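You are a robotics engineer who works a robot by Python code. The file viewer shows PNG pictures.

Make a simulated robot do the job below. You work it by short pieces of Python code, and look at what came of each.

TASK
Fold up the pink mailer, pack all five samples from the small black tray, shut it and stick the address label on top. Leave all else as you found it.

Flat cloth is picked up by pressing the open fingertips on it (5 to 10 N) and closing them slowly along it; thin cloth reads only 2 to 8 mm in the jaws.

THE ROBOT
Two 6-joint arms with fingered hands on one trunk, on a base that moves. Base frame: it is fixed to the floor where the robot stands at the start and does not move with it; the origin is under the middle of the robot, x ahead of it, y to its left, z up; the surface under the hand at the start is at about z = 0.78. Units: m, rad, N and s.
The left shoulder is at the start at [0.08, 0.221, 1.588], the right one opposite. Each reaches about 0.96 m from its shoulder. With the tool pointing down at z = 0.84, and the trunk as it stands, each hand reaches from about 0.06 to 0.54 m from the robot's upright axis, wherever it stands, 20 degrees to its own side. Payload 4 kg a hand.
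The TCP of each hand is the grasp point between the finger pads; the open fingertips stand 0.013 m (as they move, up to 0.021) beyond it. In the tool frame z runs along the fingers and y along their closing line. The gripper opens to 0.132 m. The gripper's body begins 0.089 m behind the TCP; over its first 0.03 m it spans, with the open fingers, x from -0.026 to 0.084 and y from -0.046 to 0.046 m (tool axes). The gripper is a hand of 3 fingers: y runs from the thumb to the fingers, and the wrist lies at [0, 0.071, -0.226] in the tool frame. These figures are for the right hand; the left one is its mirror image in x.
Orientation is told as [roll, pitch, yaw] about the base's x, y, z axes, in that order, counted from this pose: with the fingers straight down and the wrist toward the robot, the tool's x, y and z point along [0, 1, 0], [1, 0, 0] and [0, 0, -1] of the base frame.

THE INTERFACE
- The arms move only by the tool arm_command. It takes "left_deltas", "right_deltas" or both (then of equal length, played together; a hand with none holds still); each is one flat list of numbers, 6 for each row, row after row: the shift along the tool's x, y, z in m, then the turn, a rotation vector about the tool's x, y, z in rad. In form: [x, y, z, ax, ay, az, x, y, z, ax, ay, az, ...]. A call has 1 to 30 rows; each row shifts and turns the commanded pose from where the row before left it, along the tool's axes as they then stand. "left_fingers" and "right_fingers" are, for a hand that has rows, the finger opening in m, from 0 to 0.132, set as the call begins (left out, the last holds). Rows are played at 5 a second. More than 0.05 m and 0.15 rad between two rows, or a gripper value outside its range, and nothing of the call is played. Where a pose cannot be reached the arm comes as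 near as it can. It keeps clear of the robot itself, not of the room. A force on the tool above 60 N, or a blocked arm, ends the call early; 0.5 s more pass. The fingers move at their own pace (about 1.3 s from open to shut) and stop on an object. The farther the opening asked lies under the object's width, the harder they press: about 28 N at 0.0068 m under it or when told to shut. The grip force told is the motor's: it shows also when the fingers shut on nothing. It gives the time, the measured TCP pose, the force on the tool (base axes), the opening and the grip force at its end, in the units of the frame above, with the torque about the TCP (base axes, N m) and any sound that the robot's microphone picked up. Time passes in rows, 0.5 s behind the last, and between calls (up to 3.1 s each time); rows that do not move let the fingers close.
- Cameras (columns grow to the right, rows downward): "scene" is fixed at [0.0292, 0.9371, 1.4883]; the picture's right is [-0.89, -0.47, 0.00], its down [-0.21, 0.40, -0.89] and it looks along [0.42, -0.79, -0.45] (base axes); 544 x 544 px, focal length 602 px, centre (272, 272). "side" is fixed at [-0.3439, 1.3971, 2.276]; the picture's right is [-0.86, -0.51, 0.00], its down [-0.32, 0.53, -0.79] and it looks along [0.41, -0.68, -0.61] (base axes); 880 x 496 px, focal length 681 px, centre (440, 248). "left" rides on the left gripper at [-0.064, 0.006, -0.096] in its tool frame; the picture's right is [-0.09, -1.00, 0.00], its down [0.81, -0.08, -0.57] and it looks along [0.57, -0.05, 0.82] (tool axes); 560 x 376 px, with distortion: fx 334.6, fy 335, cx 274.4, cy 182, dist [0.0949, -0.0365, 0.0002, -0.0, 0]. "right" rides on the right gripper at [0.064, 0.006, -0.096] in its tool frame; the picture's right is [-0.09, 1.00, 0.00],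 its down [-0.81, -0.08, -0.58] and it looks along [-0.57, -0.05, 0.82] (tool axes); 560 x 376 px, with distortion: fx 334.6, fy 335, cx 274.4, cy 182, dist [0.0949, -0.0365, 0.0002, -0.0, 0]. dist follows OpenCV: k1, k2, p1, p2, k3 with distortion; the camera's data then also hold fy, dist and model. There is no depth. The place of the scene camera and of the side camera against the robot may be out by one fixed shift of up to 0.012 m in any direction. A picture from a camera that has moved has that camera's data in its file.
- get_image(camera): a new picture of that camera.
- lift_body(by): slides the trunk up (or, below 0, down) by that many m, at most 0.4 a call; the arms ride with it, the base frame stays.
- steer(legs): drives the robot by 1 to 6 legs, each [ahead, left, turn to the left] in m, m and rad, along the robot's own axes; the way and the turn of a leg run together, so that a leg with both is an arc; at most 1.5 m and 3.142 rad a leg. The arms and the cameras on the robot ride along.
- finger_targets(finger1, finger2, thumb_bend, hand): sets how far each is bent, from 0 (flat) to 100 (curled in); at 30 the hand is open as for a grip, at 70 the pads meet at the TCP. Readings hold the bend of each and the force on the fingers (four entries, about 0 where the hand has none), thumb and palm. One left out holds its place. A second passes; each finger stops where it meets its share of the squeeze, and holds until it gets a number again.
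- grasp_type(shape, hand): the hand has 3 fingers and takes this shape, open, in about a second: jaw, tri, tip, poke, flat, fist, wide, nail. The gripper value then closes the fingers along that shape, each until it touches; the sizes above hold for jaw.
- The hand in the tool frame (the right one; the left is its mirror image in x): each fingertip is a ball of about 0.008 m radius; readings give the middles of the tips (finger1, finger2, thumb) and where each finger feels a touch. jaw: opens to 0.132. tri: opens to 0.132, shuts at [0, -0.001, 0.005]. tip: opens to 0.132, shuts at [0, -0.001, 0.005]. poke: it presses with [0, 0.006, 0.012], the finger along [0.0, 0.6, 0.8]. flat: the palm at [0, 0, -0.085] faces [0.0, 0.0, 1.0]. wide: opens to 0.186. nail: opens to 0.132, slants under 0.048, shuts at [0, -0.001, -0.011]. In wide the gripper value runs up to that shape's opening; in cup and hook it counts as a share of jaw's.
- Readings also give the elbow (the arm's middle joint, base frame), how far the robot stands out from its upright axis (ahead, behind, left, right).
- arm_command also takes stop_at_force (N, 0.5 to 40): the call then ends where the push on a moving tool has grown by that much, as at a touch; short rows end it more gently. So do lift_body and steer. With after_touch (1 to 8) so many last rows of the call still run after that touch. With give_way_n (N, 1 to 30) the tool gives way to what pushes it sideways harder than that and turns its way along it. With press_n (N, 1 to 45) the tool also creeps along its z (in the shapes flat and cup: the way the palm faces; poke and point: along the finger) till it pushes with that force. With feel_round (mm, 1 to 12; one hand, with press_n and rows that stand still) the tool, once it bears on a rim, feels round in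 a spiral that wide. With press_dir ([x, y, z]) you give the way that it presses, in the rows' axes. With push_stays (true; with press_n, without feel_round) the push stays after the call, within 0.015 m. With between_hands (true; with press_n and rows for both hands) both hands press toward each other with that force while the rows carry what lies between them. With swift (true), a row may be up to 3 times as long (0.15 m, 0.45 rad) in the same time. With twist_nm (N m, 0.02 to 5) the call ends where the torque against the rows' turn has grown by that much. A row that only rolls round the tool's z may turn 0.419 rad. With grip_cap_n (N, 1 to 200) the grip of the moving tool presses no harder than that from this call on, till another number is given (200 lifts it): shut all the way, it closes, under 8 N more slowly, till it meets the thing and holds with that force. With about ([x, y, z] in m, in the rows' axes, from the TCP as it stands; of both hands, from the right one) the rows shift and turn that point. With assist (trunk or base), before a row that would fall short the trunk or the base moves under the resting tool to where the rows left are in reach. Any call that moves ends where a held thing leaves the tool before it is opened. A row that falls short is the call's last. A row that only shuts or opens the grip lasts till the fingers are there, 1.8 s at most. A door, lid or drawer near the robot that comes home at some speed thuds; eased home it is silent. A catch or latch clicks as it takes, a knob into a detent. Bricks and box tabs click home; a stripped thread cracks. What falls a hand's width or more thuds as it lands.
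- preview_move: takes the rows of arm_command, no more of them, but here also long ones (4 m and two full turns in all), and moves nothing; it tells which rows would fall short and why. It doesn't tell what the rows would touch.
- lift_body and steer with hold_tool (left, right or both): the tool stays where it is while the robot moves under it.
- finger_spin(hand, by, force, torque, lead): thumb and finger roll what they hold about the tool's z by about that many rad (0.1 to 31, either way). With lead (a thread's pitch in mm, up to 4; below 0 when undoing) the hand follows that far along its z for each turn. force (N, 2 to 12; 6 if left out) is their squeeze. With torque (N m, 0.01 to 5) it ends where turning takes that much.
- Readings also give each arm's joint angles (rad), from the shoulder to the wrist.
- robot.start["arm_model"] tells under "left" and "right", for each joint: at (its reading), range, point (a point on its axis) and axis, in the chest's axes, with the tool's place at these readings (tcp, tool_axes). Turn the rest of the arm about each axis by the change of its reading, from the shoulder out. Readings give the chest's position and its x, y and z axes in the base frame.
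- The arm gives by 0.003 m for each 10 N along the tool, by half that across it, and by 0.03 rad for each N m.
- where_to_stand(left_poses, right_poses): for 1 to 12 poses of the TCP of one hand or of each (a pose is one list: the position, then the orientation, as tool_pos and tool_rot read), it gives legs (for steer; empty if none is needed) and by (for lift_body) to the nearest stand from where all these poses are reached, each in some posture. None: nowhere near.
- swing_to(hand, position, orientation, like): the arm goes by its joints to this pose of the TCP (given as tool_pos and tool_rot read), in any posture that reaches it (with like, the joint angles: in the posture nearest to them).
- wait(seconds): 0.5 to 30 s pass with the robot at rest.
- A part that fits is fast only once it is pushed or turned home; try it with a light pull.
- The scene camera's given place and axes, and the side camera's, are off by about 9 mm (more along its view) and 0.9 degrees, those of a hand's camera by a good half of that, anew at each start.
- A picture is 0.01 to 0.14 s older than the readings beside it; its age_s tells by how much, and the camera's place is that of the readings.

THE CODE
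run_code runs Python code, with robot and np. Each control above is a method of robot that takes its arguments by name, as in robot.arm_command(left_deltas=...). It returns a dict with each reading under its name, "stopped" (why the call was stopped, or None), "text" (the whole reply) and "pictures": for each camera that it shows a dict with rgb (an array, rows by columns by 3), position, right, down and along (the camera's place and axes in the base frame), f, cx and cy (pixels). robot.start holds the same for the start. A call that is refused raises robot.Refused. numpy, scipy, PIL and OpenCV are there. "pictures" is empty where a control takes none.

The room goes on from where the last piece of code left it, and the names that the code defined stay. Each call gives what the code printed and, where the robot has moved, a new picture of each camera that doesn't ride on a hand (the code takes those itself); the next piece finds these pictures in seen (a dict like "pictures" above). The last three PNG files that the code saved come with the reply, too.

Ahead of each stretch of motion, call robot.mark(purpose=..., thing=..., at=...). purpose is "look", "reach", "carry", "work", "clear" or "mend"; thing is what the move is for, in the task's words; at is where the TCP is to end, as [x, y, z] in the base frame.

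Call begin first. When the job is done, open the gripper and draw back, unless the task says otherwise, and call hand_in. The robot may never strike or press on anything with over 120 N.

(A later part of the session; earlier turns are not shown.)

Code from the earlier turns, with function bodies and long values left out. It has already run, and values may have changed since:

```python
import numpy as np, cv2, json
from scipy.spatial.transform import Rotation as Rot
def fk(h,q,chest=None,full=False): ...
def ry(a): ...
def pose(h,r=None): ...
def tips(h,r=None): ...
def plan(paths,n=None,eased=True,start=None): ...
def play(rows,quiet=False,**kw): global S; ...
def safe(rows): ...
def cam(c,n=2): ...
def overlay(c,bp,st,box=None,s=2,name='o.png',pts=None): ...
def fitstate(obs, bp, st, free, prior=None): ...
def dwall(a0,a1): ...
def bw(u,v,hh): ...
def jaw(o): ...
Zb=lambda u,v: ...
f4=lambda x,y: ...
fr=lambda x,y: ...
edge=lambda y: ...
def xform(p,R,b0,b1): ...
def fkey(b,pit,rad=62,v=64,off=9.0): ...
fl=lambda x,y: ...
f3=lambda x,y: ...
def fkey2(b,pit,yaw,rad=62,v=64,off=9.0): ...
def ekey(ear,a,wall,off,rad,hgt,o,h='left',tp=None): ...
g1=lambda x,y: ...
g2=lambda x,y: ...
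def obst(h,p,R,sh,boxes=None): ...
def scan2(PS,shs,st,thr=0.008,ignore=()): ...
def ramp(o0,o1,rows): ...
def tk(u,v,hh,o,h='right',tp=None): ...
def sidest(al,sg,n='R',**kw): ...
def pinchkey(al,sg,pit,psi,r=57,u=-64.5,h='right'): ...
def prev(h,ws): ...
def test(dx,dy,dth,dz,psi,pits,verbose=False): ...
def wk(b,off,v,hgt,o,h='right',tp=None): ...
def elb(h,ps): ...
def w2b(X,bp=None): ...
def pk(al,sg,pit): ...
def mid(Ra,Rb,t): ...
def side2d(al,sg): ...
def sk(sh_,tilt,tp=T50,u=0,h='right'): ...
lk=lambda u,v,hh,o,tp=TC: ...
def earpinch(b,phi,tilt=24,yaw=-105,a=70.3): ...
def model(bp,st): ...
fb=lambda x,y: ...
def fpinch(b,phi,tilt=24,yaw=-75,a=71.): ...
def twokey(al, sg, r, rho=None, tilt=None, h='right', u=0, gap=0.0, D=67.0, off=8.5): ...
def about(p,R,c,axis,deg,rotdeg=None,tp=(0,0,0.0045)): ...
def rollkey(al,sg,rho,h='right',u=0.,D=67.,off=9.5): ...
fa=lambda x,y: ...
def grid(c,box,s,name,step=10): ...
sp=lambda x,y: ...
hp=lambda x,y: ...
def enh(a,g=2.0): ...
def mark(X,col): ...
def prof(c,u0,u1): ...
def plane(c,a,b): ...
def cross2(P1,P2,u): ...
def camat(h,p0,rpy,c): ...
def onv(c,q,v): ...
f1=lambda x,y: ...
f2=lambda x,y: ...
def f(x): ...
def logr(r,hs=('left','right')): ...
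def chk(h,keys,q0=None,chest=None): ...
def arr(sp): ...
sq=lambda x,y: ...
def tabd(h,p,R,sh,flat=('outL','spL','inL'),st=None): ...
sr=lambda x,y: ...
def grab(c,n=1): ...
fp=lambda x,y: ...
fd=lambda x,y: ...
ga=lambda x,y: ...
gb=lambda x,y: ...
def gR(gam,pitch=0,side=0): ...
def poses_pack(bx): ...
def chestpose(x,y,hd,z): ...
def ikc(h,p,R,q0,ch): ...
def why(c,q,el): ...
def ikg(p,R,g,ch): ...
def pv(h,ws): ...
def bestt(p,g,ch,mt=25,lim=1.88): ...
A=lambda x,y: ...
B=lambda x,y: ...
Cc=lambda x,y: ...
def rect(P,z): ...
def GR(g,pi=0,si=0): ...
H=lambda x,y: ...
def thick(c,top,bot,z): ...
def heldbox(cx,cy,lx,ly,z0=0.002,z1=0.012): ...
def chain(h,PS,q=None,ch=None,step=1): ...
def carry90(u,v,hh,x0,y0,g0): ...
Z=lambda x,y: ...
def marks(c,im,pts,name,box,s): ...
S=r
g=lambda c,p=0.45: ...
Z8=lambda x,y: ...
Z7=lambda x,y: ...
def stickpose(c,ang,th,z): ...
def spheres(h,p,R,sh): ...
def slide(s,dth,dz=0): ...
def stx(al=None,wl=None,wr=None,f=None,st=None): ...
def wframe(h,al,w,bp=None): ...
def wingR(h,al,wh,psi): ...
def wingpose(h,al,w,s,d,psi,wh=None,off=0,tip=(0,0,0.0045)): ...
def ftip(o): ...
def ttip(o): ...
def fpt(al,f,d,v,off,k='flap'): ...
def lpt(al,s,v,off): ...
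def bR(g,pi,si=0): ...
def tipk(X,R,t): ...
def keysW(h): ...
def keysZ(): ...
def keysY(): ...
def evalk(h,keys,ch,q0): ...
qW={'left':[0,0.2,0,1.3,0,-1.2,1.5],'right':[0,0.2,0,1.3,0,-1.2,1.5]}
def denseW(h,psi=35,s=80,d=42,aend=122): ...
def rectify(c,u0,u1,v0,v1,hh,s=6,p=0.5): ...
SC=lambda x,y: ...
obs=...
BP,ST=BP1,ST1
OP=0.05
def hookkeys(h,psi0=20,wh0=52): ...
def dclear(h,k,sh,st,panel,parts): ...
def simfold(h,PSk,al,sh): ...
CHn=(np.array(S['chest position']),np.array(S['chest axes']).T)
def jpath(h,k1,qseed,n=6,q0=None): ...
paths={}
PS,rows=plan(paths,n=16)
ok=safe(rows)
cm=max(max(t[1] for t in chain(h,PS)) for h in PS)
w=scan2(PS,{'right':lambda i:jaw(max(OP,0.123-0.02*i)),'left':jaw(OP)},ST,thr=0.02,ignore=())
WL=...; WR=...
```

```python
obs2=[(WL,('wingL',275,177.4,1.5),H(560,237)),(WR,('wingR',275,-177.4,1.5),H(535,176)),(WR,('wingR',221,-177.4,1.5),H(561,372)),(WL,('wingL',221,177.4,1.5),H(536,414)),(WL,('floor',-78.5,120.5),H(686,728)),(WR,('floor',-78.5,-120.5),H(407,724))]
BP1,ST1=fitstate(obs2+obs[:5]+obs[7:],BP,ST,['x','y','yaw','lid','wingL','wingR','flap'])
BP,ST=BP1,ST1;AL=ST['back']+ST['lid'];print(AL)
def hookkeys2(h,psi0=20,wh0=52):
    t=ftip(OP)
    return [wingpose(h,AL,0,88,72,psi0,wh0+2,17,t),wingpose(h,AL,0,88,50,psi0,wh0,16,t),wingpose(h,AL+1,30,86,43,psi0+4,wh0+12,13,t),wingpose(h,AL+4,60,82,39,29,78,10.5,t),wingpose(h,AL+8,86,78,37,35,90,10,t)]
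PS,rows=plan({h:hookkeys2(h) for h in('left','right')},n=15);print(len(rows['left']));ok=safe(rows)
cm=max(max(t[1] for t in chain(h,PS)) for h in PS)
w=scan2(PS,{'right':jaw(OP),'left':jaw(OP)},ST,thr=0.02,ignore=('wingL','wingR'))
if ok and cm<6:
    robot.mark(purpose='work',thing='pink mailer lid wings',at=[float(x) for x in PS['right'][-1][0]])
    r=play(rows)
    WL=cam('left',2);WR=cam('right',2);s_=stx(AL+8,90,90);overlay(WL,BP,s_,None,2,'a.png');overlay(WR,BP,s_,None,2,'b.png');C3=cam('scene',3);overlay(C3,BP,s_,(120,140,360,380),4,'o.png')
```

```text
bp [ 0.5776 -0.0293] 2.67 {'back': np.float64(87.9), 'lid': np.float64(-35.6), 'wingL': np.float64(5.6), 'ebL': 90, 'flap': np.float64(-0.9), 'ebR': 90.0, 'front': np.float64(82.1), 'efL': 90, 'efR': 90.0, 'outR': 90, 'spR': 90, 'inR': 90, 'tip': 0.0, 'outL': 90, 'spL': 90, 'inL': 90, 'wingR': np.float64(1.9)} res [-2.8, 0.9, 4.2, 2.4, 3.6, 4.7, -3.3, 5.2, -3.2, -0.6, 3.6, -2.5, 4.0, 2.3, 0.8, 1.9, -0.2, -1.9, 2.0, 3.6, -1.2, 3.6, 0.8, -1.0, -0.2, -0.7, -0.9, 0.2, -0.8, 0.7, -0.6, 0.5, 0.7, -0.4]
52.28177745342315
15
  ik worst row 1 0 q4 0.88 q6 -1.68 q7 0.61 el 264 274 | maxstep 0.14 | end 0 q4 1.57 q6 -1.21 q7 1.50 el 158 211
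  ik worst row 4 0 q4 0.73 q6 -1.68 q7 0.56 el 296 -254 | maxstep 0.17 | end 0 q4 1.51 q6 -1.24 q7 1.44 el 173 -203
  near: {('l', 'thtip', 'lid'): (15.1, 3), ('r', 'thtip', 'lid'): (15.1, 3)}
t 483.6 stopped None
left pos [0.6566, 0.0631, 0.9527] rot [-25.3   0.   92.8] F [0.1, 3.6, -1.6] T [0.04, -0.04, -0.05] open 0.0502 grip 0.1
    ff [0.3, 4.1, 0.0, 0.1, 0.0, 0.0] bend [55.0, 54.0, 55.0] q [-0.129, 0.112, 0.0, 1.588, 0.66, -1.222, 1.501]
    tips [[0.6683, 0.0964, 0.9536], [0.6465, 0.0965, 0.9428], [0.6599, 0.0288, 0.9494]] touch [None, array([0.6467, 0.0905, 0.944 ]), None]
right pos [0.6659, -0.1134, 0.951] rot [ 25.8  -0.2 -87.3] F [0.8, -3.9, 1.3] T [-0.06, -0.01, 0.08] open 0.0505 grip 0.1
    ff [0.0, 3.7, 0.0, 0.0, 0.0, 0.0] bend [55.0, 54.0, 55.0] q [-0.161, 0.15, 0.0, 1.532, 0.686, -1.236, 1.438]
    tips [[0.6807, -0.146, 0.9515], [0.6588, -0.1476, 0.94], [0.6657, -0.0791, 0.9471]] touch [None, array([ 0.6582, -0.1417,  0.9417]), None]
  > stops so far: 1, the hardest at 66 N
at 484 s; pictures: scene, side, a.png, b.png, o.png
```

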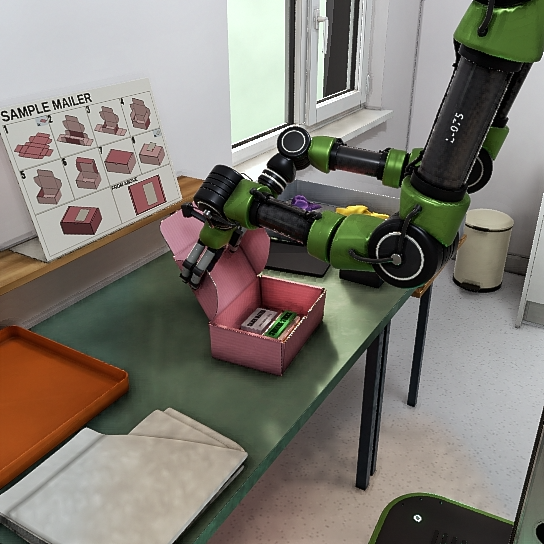

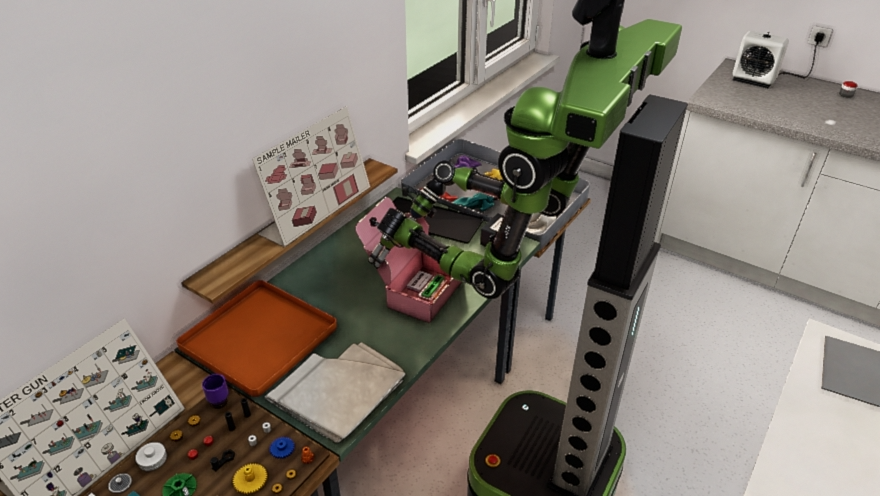

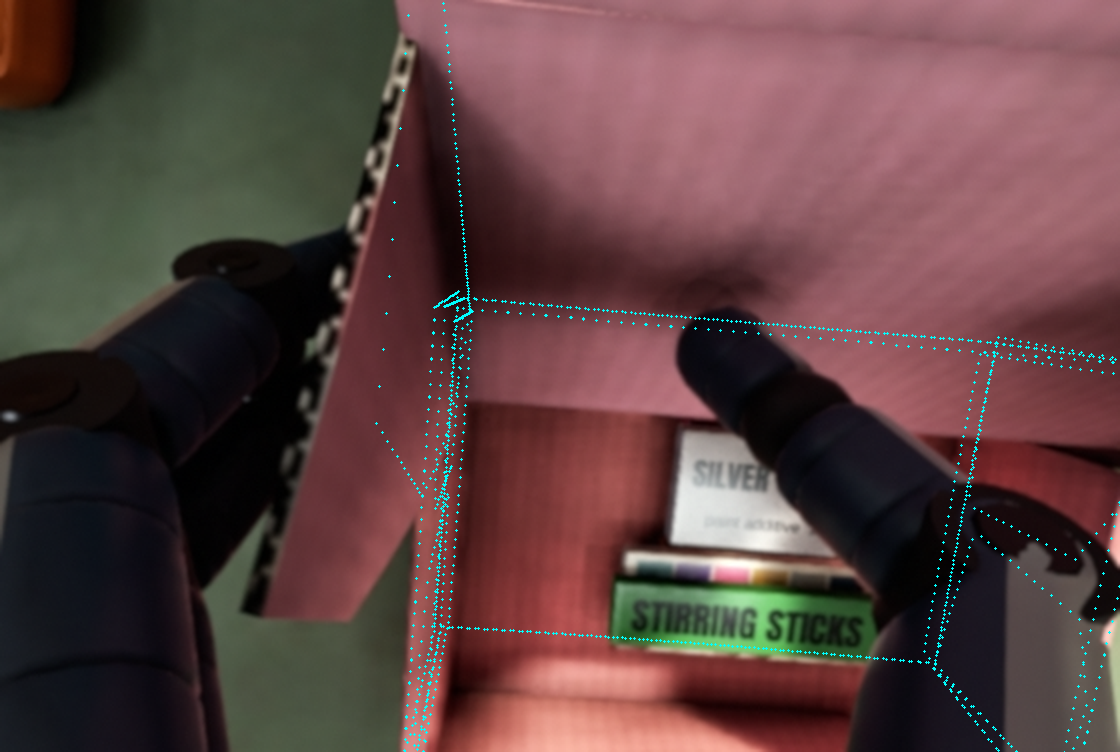

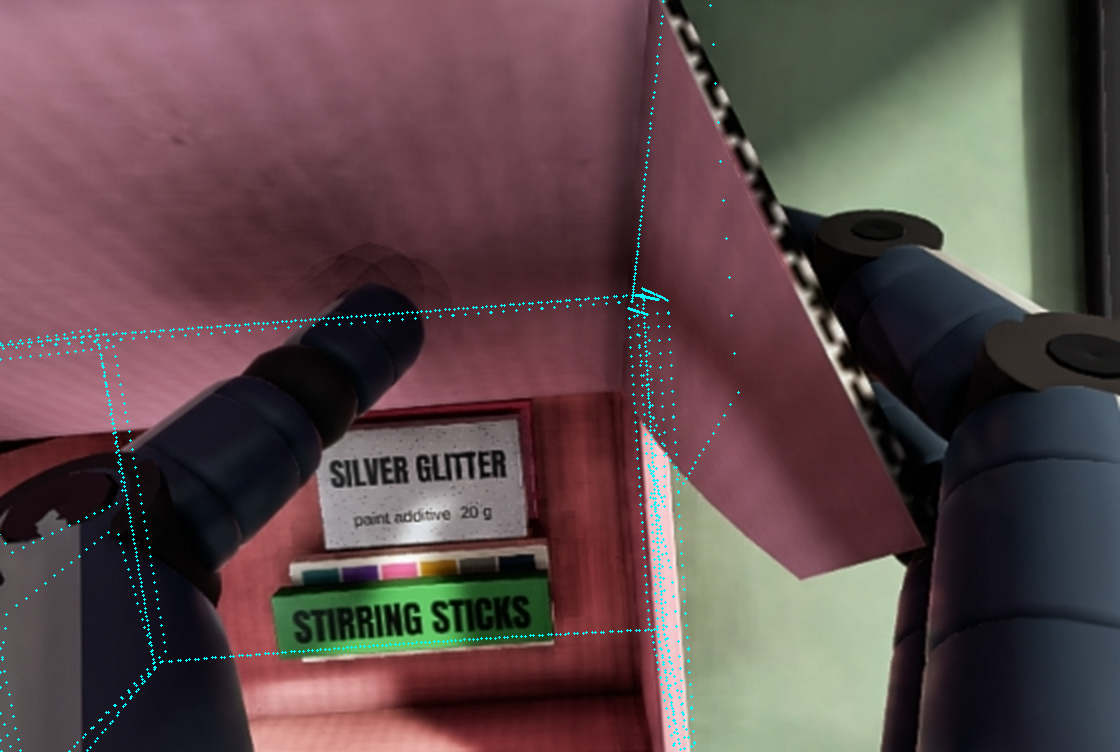

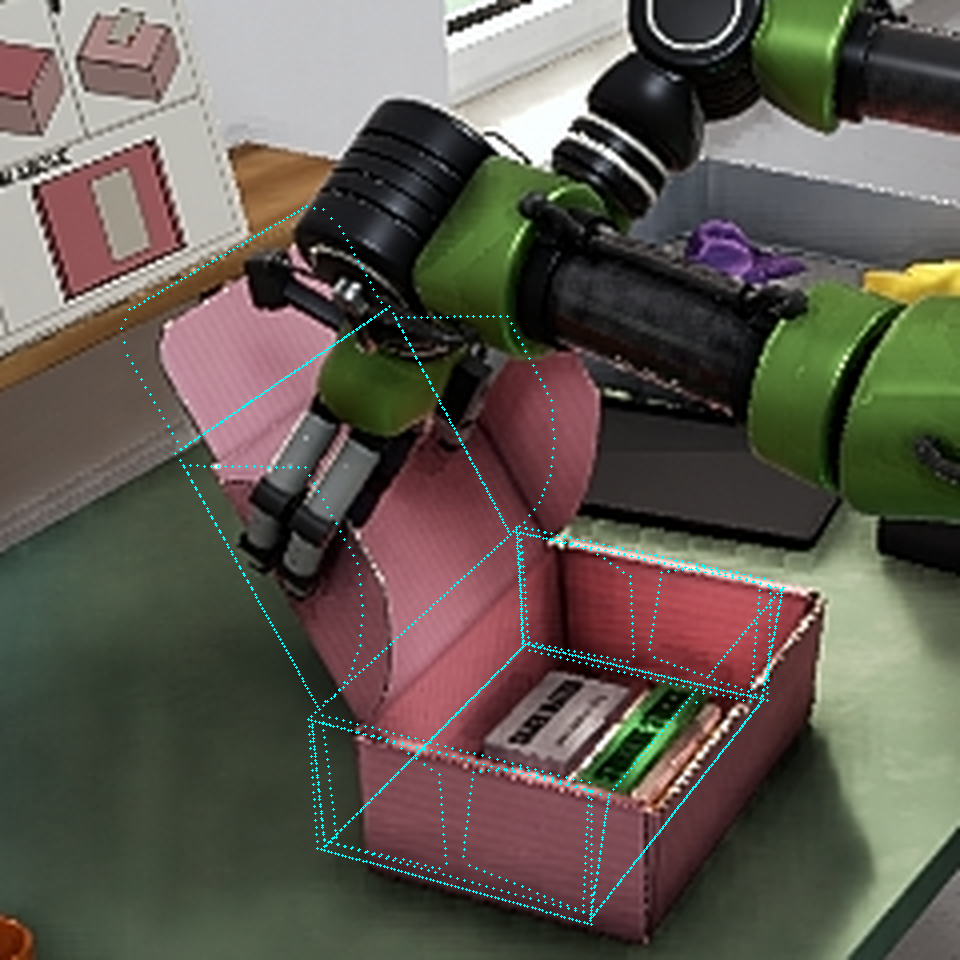

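```python
SD=lambda x,y:(120+x/4-.5,140+y/4-.5)
obs3=[(C3,('floor',79.5,120.5,-1.5),SD(366,866)),(C3,('floor',-79.5,120.5,-1.5),SD(646,940)),(C3,('outL',-79.5,199.5,-1.5),SD(645,810)),(C3,('outL',79.5,199.5,-1.5),SD(357,733)),(C3,('front',-155.7,-116),SD(824,598)),(C3,('lid',306.5,108),SD(216,468)),(C3,('flap',373,97),SD(163,330)),
(WL,('wingL',275,177.4,1.5),H(265,617)),(WL,('wingL',221,177.4,1.5),H(350,620)),(WL,('wingL',299.3,109.5,1.5),H(418,45)),(WR,('wingR',275,-177.4,1.5),H(922,546)),(WR,('wingR',221,-177.4,1.5),H(802,579))]
BP1,ST1=fitstate(obs3,BP+[-0.028,0,0],stx(60,78,78),['x','y','yaw','lid','wingL','wingR','flap','front'])
overlay(WL,BP1,ST1,None,2,'a.png');overlay(WR,BP1,ST1,None,2,'b.png');overlay(C3,BP1,ST1,(120,140,360,380),4,'o.png')
BP,ST=BP1,ST1;AL=ST['back']+ST['lid'];print(AL)
for h in('left','right'):
    O,s_,d_,n_=wframe(h,AL,ST['wingL' if h=='left' else 'wingR'])
    print(h,[np.round(np.array([(np.array(t)-O)@x for x in(s_,d_,n_)])*1000).tolist() for t in tips(h)])
```

```text
bp [ 0.5516 -0.0318] 3.53 {'back': np.float64(87.9), 'lid': np.float64(-28.5), 'wingL': np.float64(78.6), 'ebL': 90, 'flap': np.float64(1.7), 'ebR': 90.0, 'front': np.float64(83.1), 'efL': 90, 'efR': 90.0, 'outR': 90, 'spR': 90, 'inR': 90, 'tip': 0.0, 'outL': 90, 'spL': 90, 'inL': 90, 'wingR': np.float64(71.9)} res [-0.3, 0.3, -0.1, 0.5, 0.3, -1.7, -0.0, -0.1, 0.2, -0.8, 1.1, -0.2, 1.2, 2.7, -0.8, -0.5, 1.6, -0.7, -0.5, 0.4, 0.8, -0.0, -1.2, 0.3]
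59.386557583096746
left [[103.0, 12.0, -11.0], [83.0, 25.0, -9.0], [93.0, 7.0, 57.0]]
right [[100.0, 14.0, -10.0], [79.0, 27.0, -6.0], [91.0, 0.0, 57.0]]
at 484 s; pictures: a.png, b.png, o.png
```

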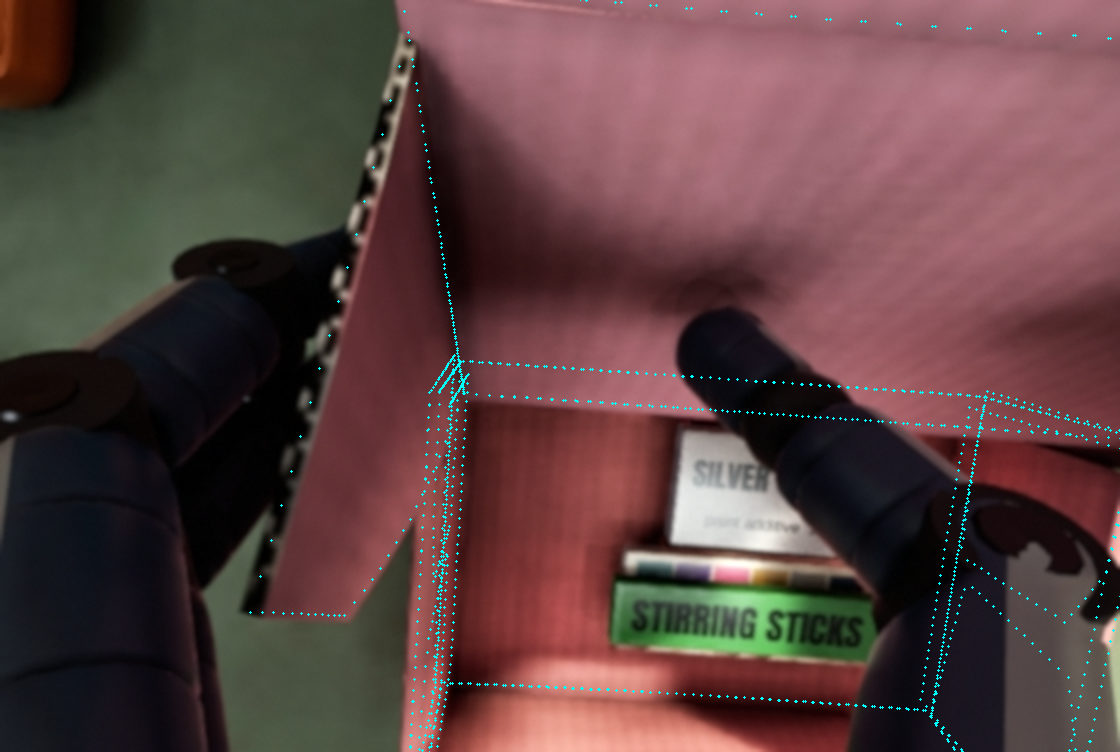

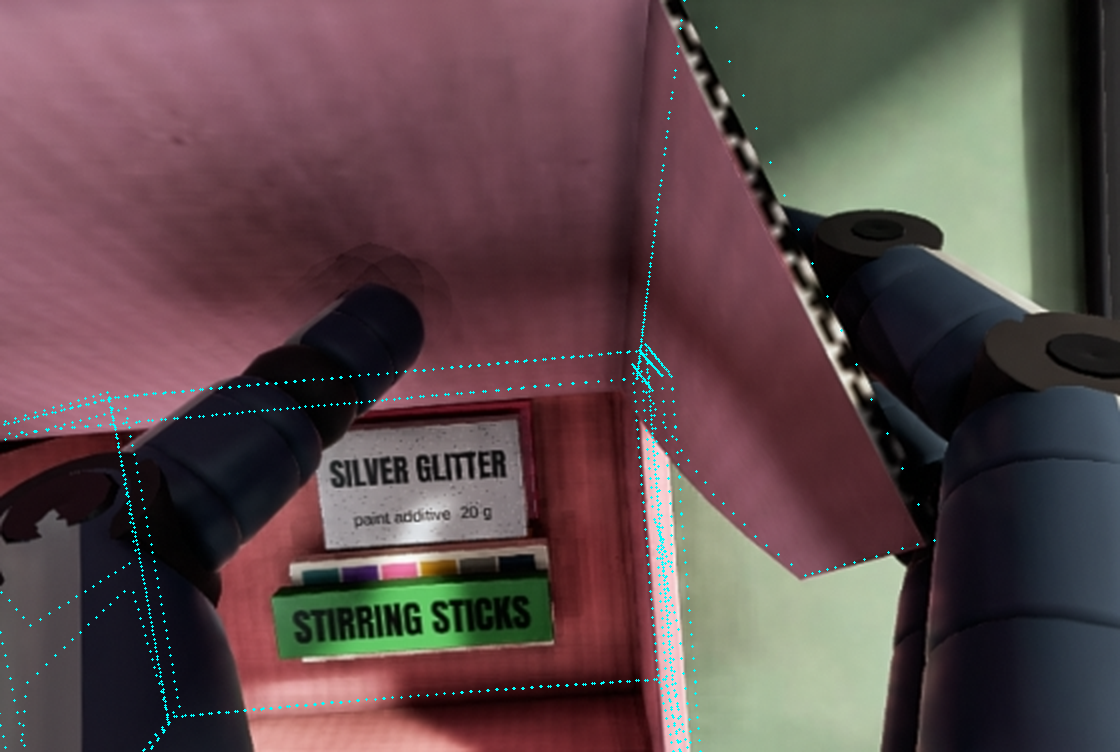

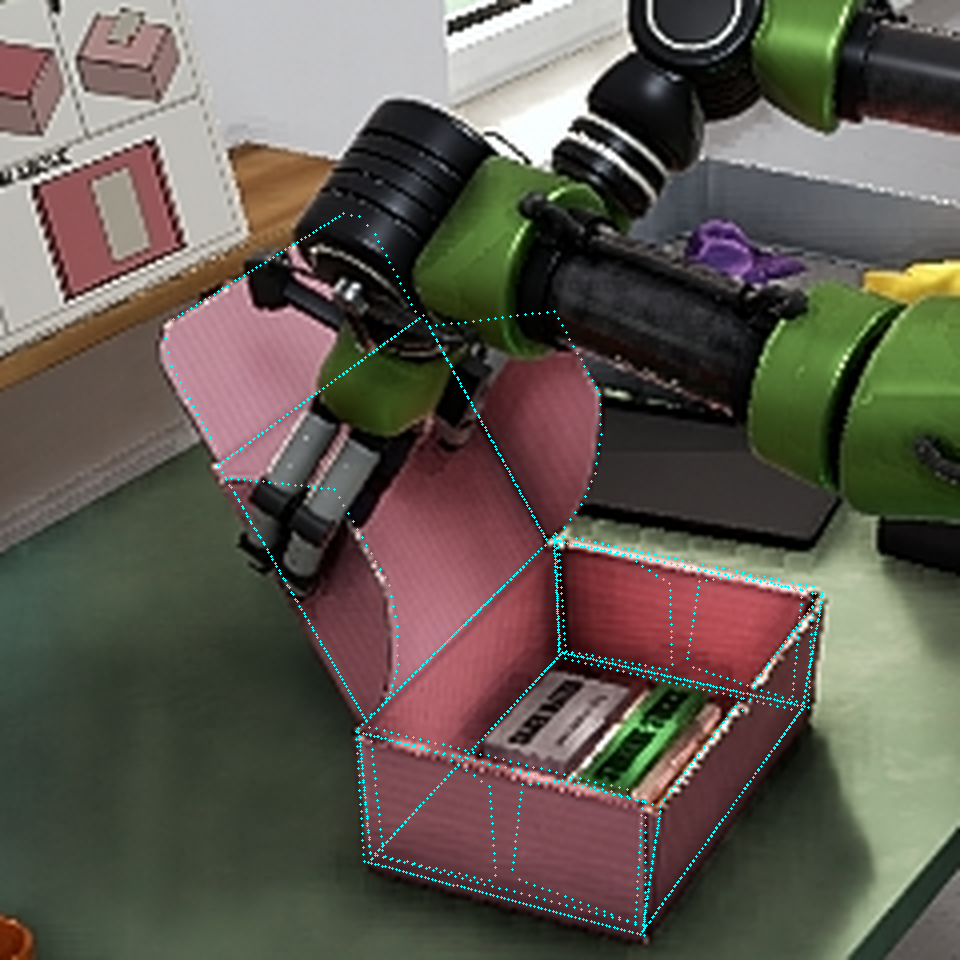

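```python
def wcoord(h,X,al=None,w=90):
    O,s_,d_,n_=wframe(h,AL if al is None else al,w);return np.array([(np.array(X)-O)@x for x in(s_,d_,n_)])*1000
PIN={}
for h in('left','right'):
    t=np.array(tips(h));m=wcoord(h,(t[0]+t[1])/2);PIN[h]=m[:2];print(h,np.round(m,1),np.round(wcoord(h,pose(h)[0]),1))
ks={h:[wingpose(h,AL,95,PIN[h][0],PIN[h][1]+1,35,93,-1.0)] for h in PIN}
PS,rows=plan(ks,n=6,eased=False)
for h in PIN: print(h,np.round((ks[h][0][0]-pose(h)[0])*1000,1),np.round(np.degrees(Rot.from_matrix(ks[h][0][1]@pose(h)[1].T).as_rotvec()),1))
rows={h:np.vstack([v_,np.zeros((2,6))]) for h,v_ in rows.items()}
robot.mark(purpose='work',thing='pink mailer lid wings',at=[float(x) for x in ks['right'][0][0]])
r=play(rows,left_fingers=0.002,right_fingers=0.002,grip_cap_n=6)
WL=cam('left',2);WR=cam('right',2);s_=stx(AL,93,93);overlay(WL,BP,s_,None,2,'a.png');overlay(WR,BP,s_,None,2,'b.png');C3=cam('scene',3);overlay(C3,BP,s_,(120,140,360,380),4,'o.png')
```

```text
left [ 93.   16.1 -13.4] [95.5 20.8 19.8]
right [ 89.6  17.1 -14.1] [93.2 21.3 19.5]
left [-0.8 17.1  0. ] [1.5 1.  3.4]
right [  0.2 -16.7  -0.7] [-1.4  1.4 -1.8]
t 486.1 stopped None
left pos [0.6572, 0.0794, 0.9518] rot [-24.6  -1.3  95.9] F [-0.7, 1.5, -1.2] T [-0.02, -0.01, -0.04] open 0.0228 grip 5.8
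    ff [0.0, 1.0, 0.1, 0.0, 0.1, 0.0] bend [58.0, 56.0, 73.0] q [-0.112, 0.108, 0.0, 1.6, 0.62, -1.22, 1.548]
    tips [[0.6676, 0.1082, 0.9538], [0.645, 0.1091, 0.943], [0.6595, 0.0746, 0.95]] touch [None, array([0.6253, 0.1191, 0.981 ]), None]
right pos [0.6652, -0.1306, 0.9505] rot [ 24.   -1.3 -88.7] F [-0.1, -0.2, -0.3] T [0.06, -0.02, 0.02] open 0.0254 grip 0.9
    ff [0.0, 0.9, 0.0, 0.0, 0.0, 0.0] bend [56.0, 54.0, 71.0] q [-0.14, 0.159, 0.0, 1.532, 0.658, -1.267, 1.468]
    tips [[0.6787, -0.1601, 0.9516], [0.6567, -0.1656, 0.942], [0.6665, -0.1212, 0.9468]] touch [None, array([ 0.641 , -0.1752,  0.9786]), None]
  > stops so far: 1, the hardest at 66 N
at 487 s; pictures: scene, side, a.png, b.png, o.png
```

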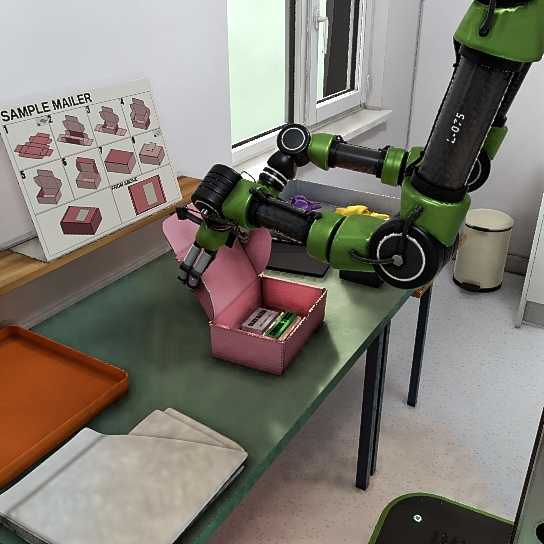

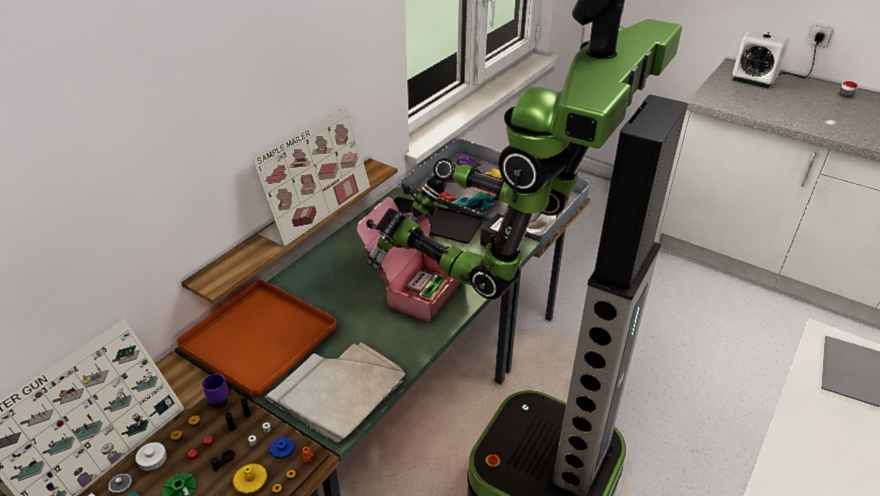

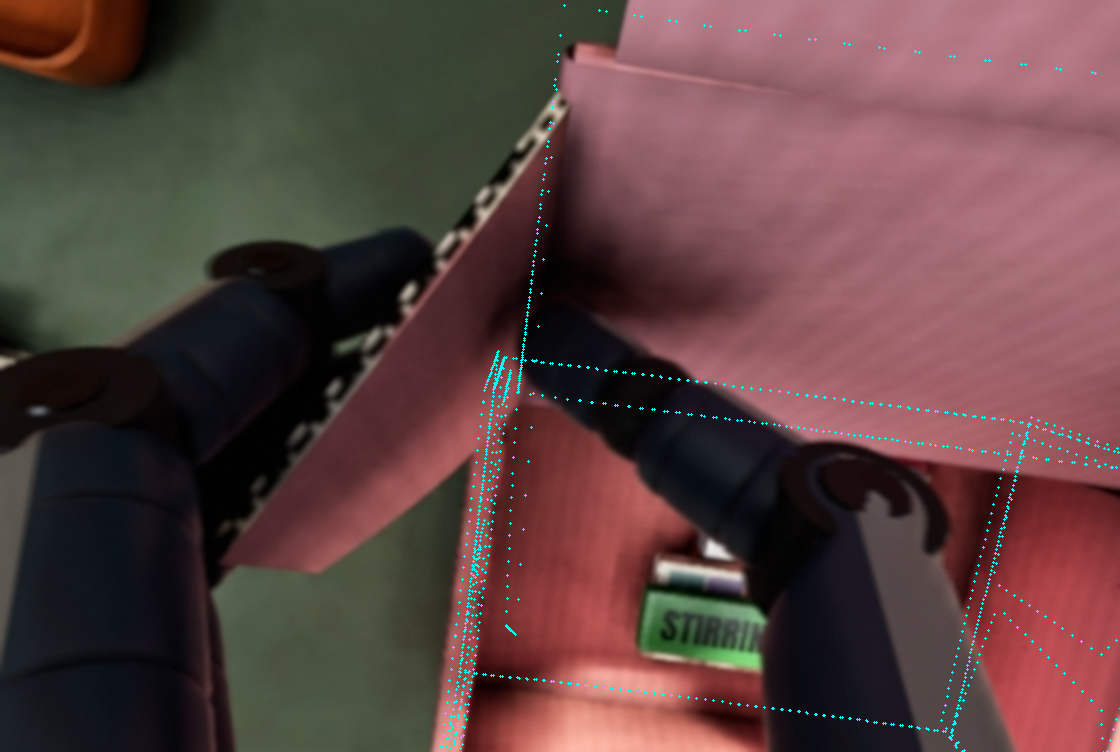

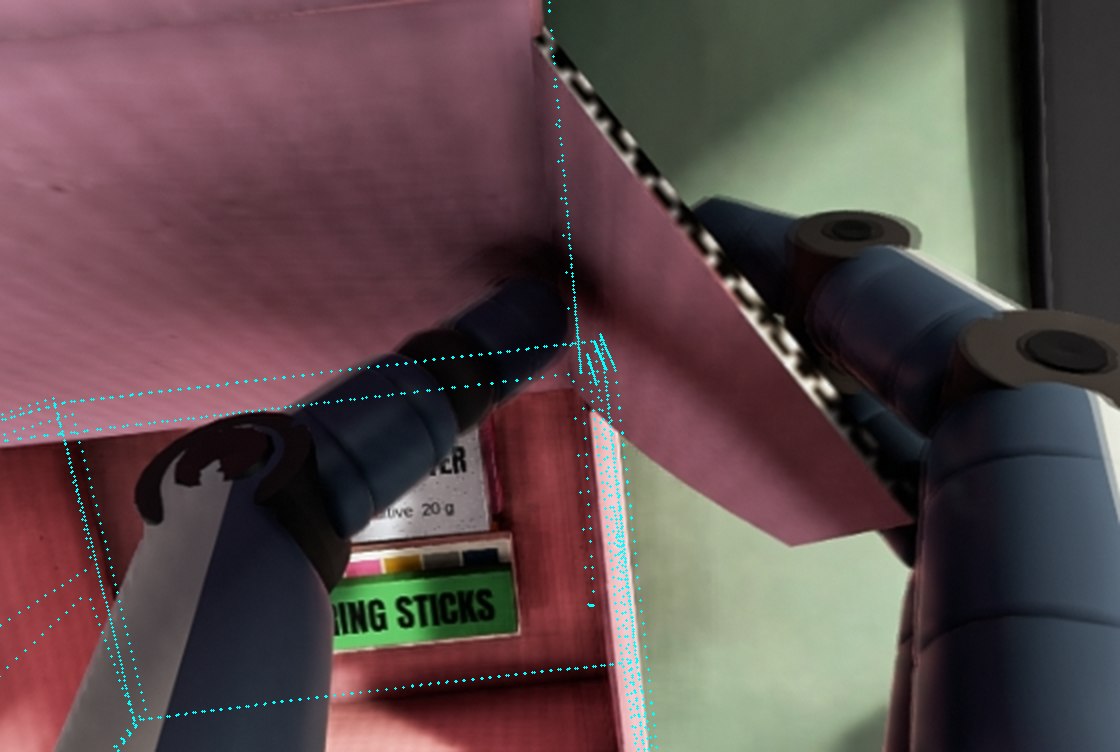

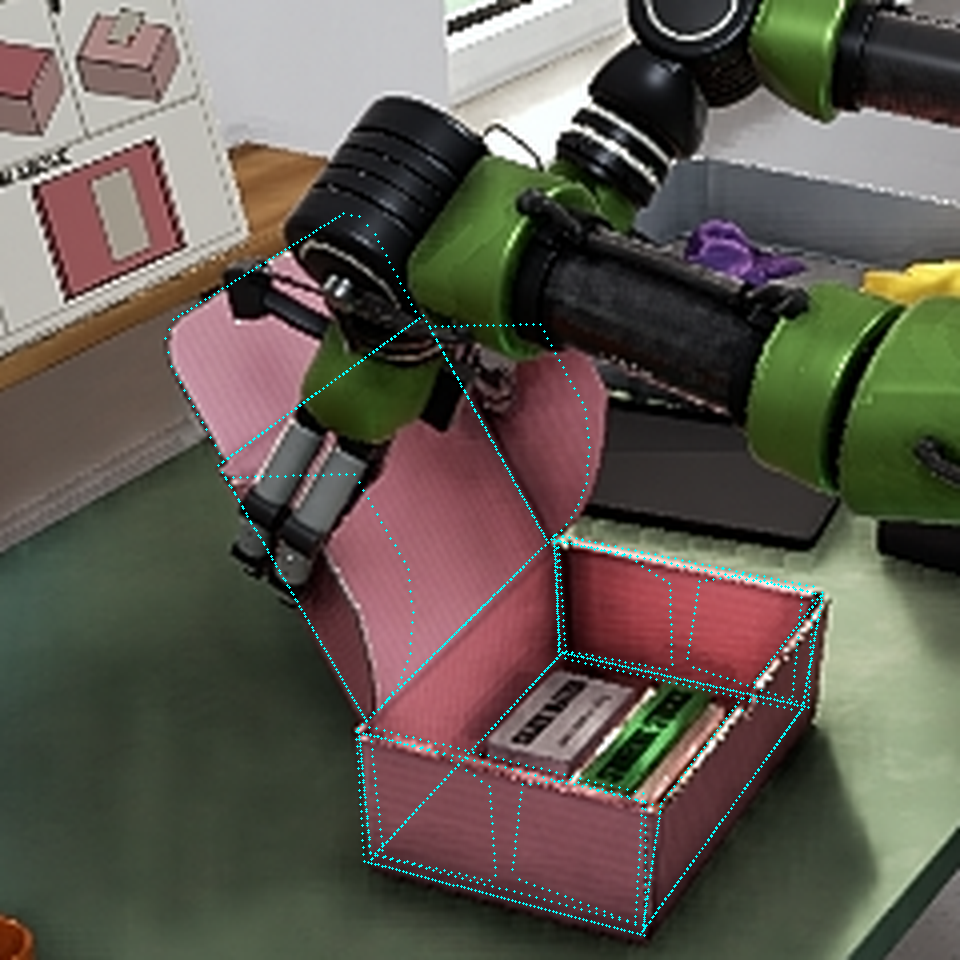

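```python
r=logr(robot.wait(seconds=0.5))
for h in('left','right'): print(r[h+'_fingertips'],r.get(h+'_touch'))
WL=cam('left',2);WR=cam('right',2);s_=stx(AL,60,60);overlay(WL,BP,s_,None,2,'a.png');overlay(WR,BP,s_,None,2,'b.png')
```

```text
t 488.0 stopped None
left pos [0.6572, 0.0793, 0.9521] rot [-24.6  -1.3  95.9] F [0.0, 1.1, 0.2] T [-0.04, 0.01, -0.05] open 0.0083 grip 4.6
    ff [0.1, 1.8, 0.0, 0.0, 0.8, 0.1] bend [63.0, 59.0, 70.0] q [-0.112, 0.108, 0.0, 1.6, 0.62, -1.222, 1.548]
    tips [[0.6681, 0.1015, 0.9528], [0.6448, 0.1045, 0.9439], [0.658, 0.0806, 0.9489]] touch [None, array([0.6431, 0.0984, 0.9447]), array([0.6614, 0.0889, 0.9474])]
right pos [0.665, -0.1307, 0.9508] rot [ 24.   -1.3 -88.7] F [1.3, 0.1, 0.3] T [0.03, 0.05, 0.03] open 0.0104 grip 4.0
    ff [0.0, 1.6, 0.0, 0.1, 0.6, 0.1] bend [62.0, 59.0, 70.0] q [-0.14, 0.159, 0.0, 1.532, 0.658, -1.269, 1.468]
    tips [[0.6789, -0.1518, 0.9518], [0.657, -0.1582, 0.9418], [0.6653, -0.1306, 0.9476]] touch [None, array([ 0.6398, -0.1719,  0.9791]), array([ 0.6706, -0.1371,  0.9463])]
  > stops so far: 1, the hardest at 66 N
[[-0.012, 0.021, 0.0053], [0.0125, 0.0261, 0.004], [0.0005, 0.0011, 0.0033]] [None, [0.0142, 0.0203, 0.0021], [-0.0027, 0.009, 0.0066]]
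[[0.0125, 0.0214, 0.005], [-0.0118, 0.0271, 0.0053], [-0.001, -0.0002, 0.0031]] [None, [-0.0128, 0.0413, -0.0356], [0.0031, 0.0064, 0.0065]]
at 488 s; pictures: scene, side, a.png, b.png
```

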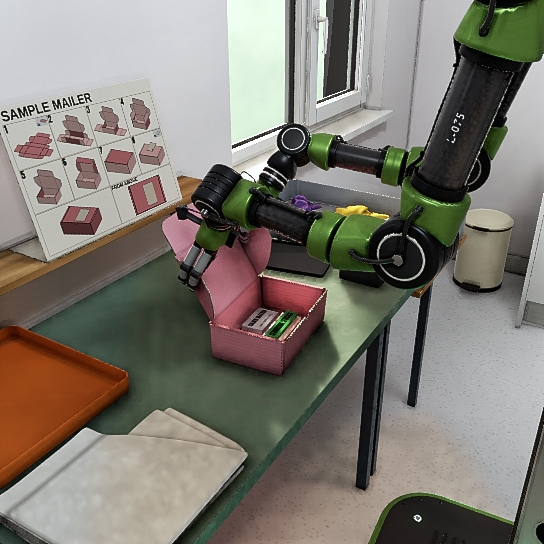

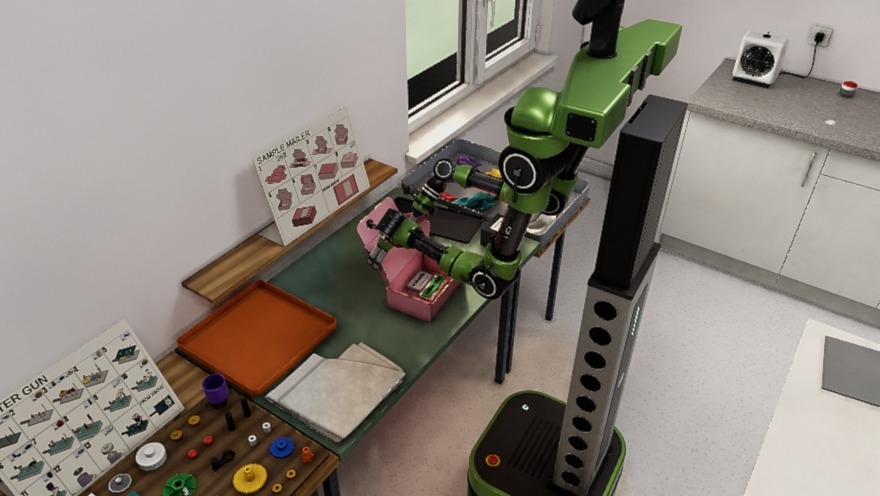

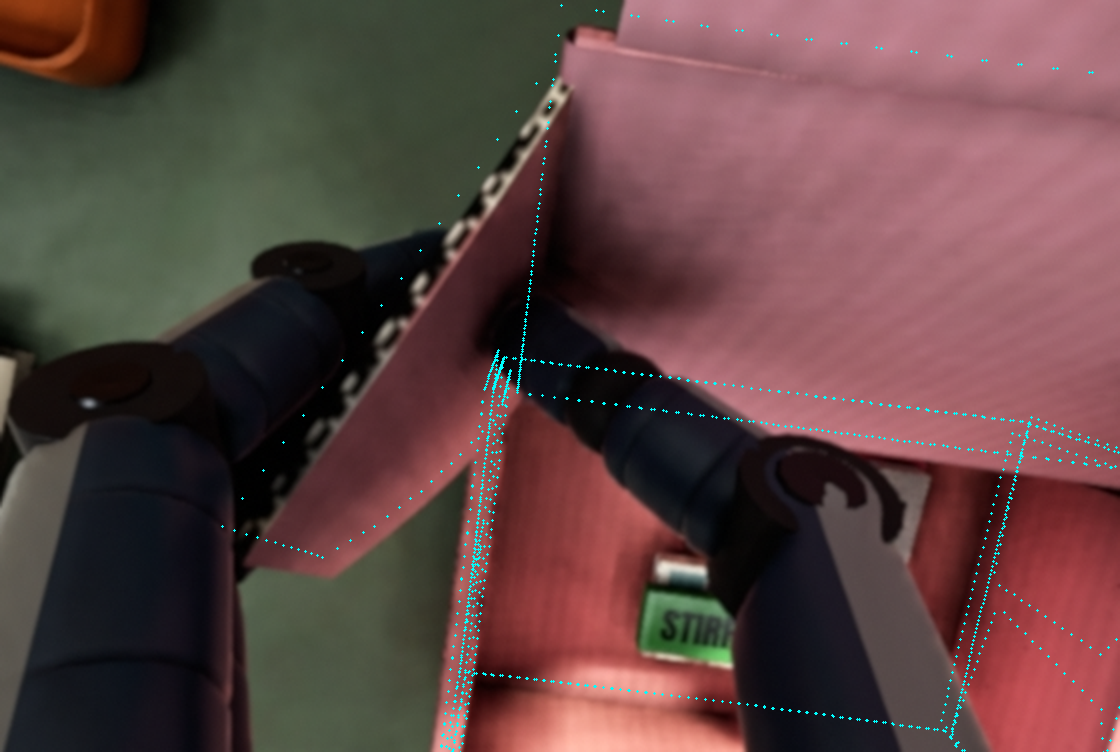

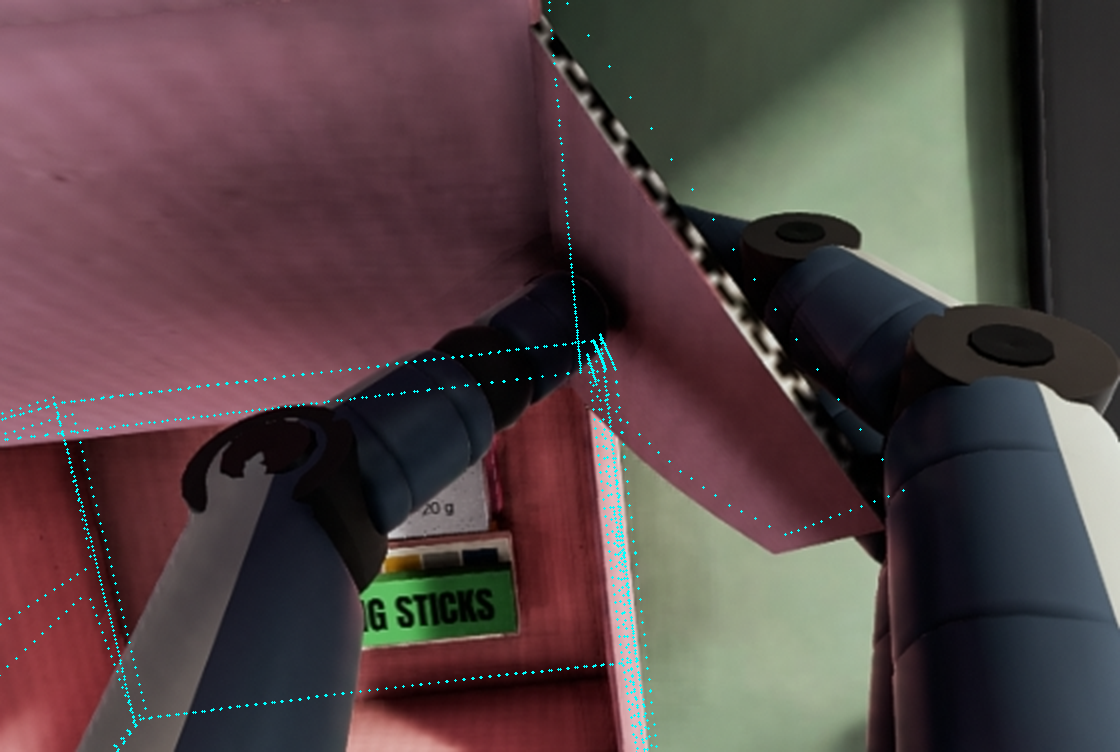

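```python
C3=cam('scene',3)
obs3=[(C3,('floor',79.5,120.5,-1.5),SD(367,867)),(C3,('floor',-79.5,120.5,-1.5),SD(648,941)),(C3,('outL',-79.5,199.5,-1.5),SD(648,812)),(C3,('outL',79.5,199.5,-1.5),SD(360,733)),(C3,('front',-155.7,-116),SD(828,599)),
(WL,('wingL',275,177.4,1.5),H(255,567)),(WL,('wingL',221,177.4,1.5),H(333,575)),(WL,('wingL',299.3,109.5,1.5),H(573,92)),(WR,('wingR',299.3,-109.5,1.5),H(534,38)),(WR,('wingR',221,-177.4,1.5),H(778,552))]
BP,ST=fitstate(obs3,BP,stx(60,65,65),['x','y','yaw','lid','wingL','wingR']);AL=ST['back']+ST['lid'];print(AL)
for h in PIN: print(h,np.round(wcoord(h,pose(h)[0]+pose(h)[1]@[0,0,0.0045]),1))
ks={h:[wingpose(h,AL,93,68,29,37,92,0)] for h in PIN}
for h in PIN: print(h,np.round((ks[h][0][0]-pose(h)[0])*1000,1),np.round(np.degrees(Rot.from_matrix(ks[h][0][1]@pose(h)[1].T).as_rotvec()),1))
PS,rows=plan(ks,n=4);rows={h:np.vstack([np.zeros((1,6)),v_]) for h,v_ in rows.items()}
robot.mark(purpose='mend',thing='pink mailer lid wings',at=[float(x) for x in ks['right'][0][0]])
r=play(rows,left_fingers=0.048,right_fingers=0.048,grip_cap_n=22)
WL=cam('left',2);WR=cam('right',2);s_=stx(AL,60,60);overlay(WL,BP,s_,None,2,'a.png');overlay(WR,BP,s_,None,2,'b.png');C3=cam('scene',3);overlay(C3,BP,s_,(120,140,360,380),4,'o.png')
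```

```text
bp [ 0.55   -0.0297] 2.77 {'back': np.float64(87.9), 'lid': np.float64(-27.5), 'wingL': np.float64(63.5), 'ebL': 90, 'flap': np.float64(1.7), 'ebR': 90.0, 'front': np.float64(83.1), 'efL': 90, 'efR': 90.0, 'outR': 90, 'spR': 90, 'inR': 90, 'tip': 0.0, 'outL': 90, 'spL': 90, 'inL': 90, 'wingR': np.float64(58.4)} res [-0.8, 0.3, -1.3, 1.1, -1.1, -1.4, -1.1, 0.1, 0.0, -0.1, -3.1, 0.9, 3.1, 1.9, -7.9, -2.7, 7.4, -2.3, 2.1, 3.3]
60.42316431911741
left [93.5 13.6  4.1]
right [91.2 15.1  1.4]
left [-26.    1.4 -14.6] [-0.4  1.2 -1.4]
right [-23.5  -1.1 -13.3] [ 0.3  0.6 -0.3]
t 490.5 stopped None
left pos [0.6305, 0.0801, 0.9376] rot [-23.4  -1.   94.8] F [-0.2, 0.8, 0.8] T [-0.01, -0.02, -0.01] open 0.0504 grip 0.1
    ff [0.0, 0.7, 0.1, 0.1, 0.1, 0.0] bend [52.0, 55.0, 55.0] q [-0.108, 0.051, 0.0, 1.632, 0.641, -1.225, 1.524]
    tips [[0.6411, 0.118, 0.9372], [0.6191, 0.1114, 0.93], [0.6343, 0.047, 0.933]] touch [None, array([0.6015, 0.1198, 0.966 ]), None]
right pos [0.6409, -0.1308, 0.9373] rot [ 23.8  -0.9 -89.2] F [0.4, -1.6, 2.9] T [-0.03, 0.1, 0.05] open 0.0504 grip 0.1
    ff [3.5, 0.1, 0.0, 0.0, 0.0, 0.0] bend [55.0, 52.0, 55.0] q [-0.143, 0.099, 0.0, 1.569, 0.665, -1.246, 1.468]
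    tips [[0.6545, -0.1645, 0.9382], [0.6329, -0.168, 0.9284], [0.6417, -0.0976, 0.9329]] touch [array([ 0.6269, -0.172 ,  0.9904]), None, None]
  > stops so far: 1, the hardest at 66 N
at 490 s; pictures: scene, side, a.png, b.png, o.png
```

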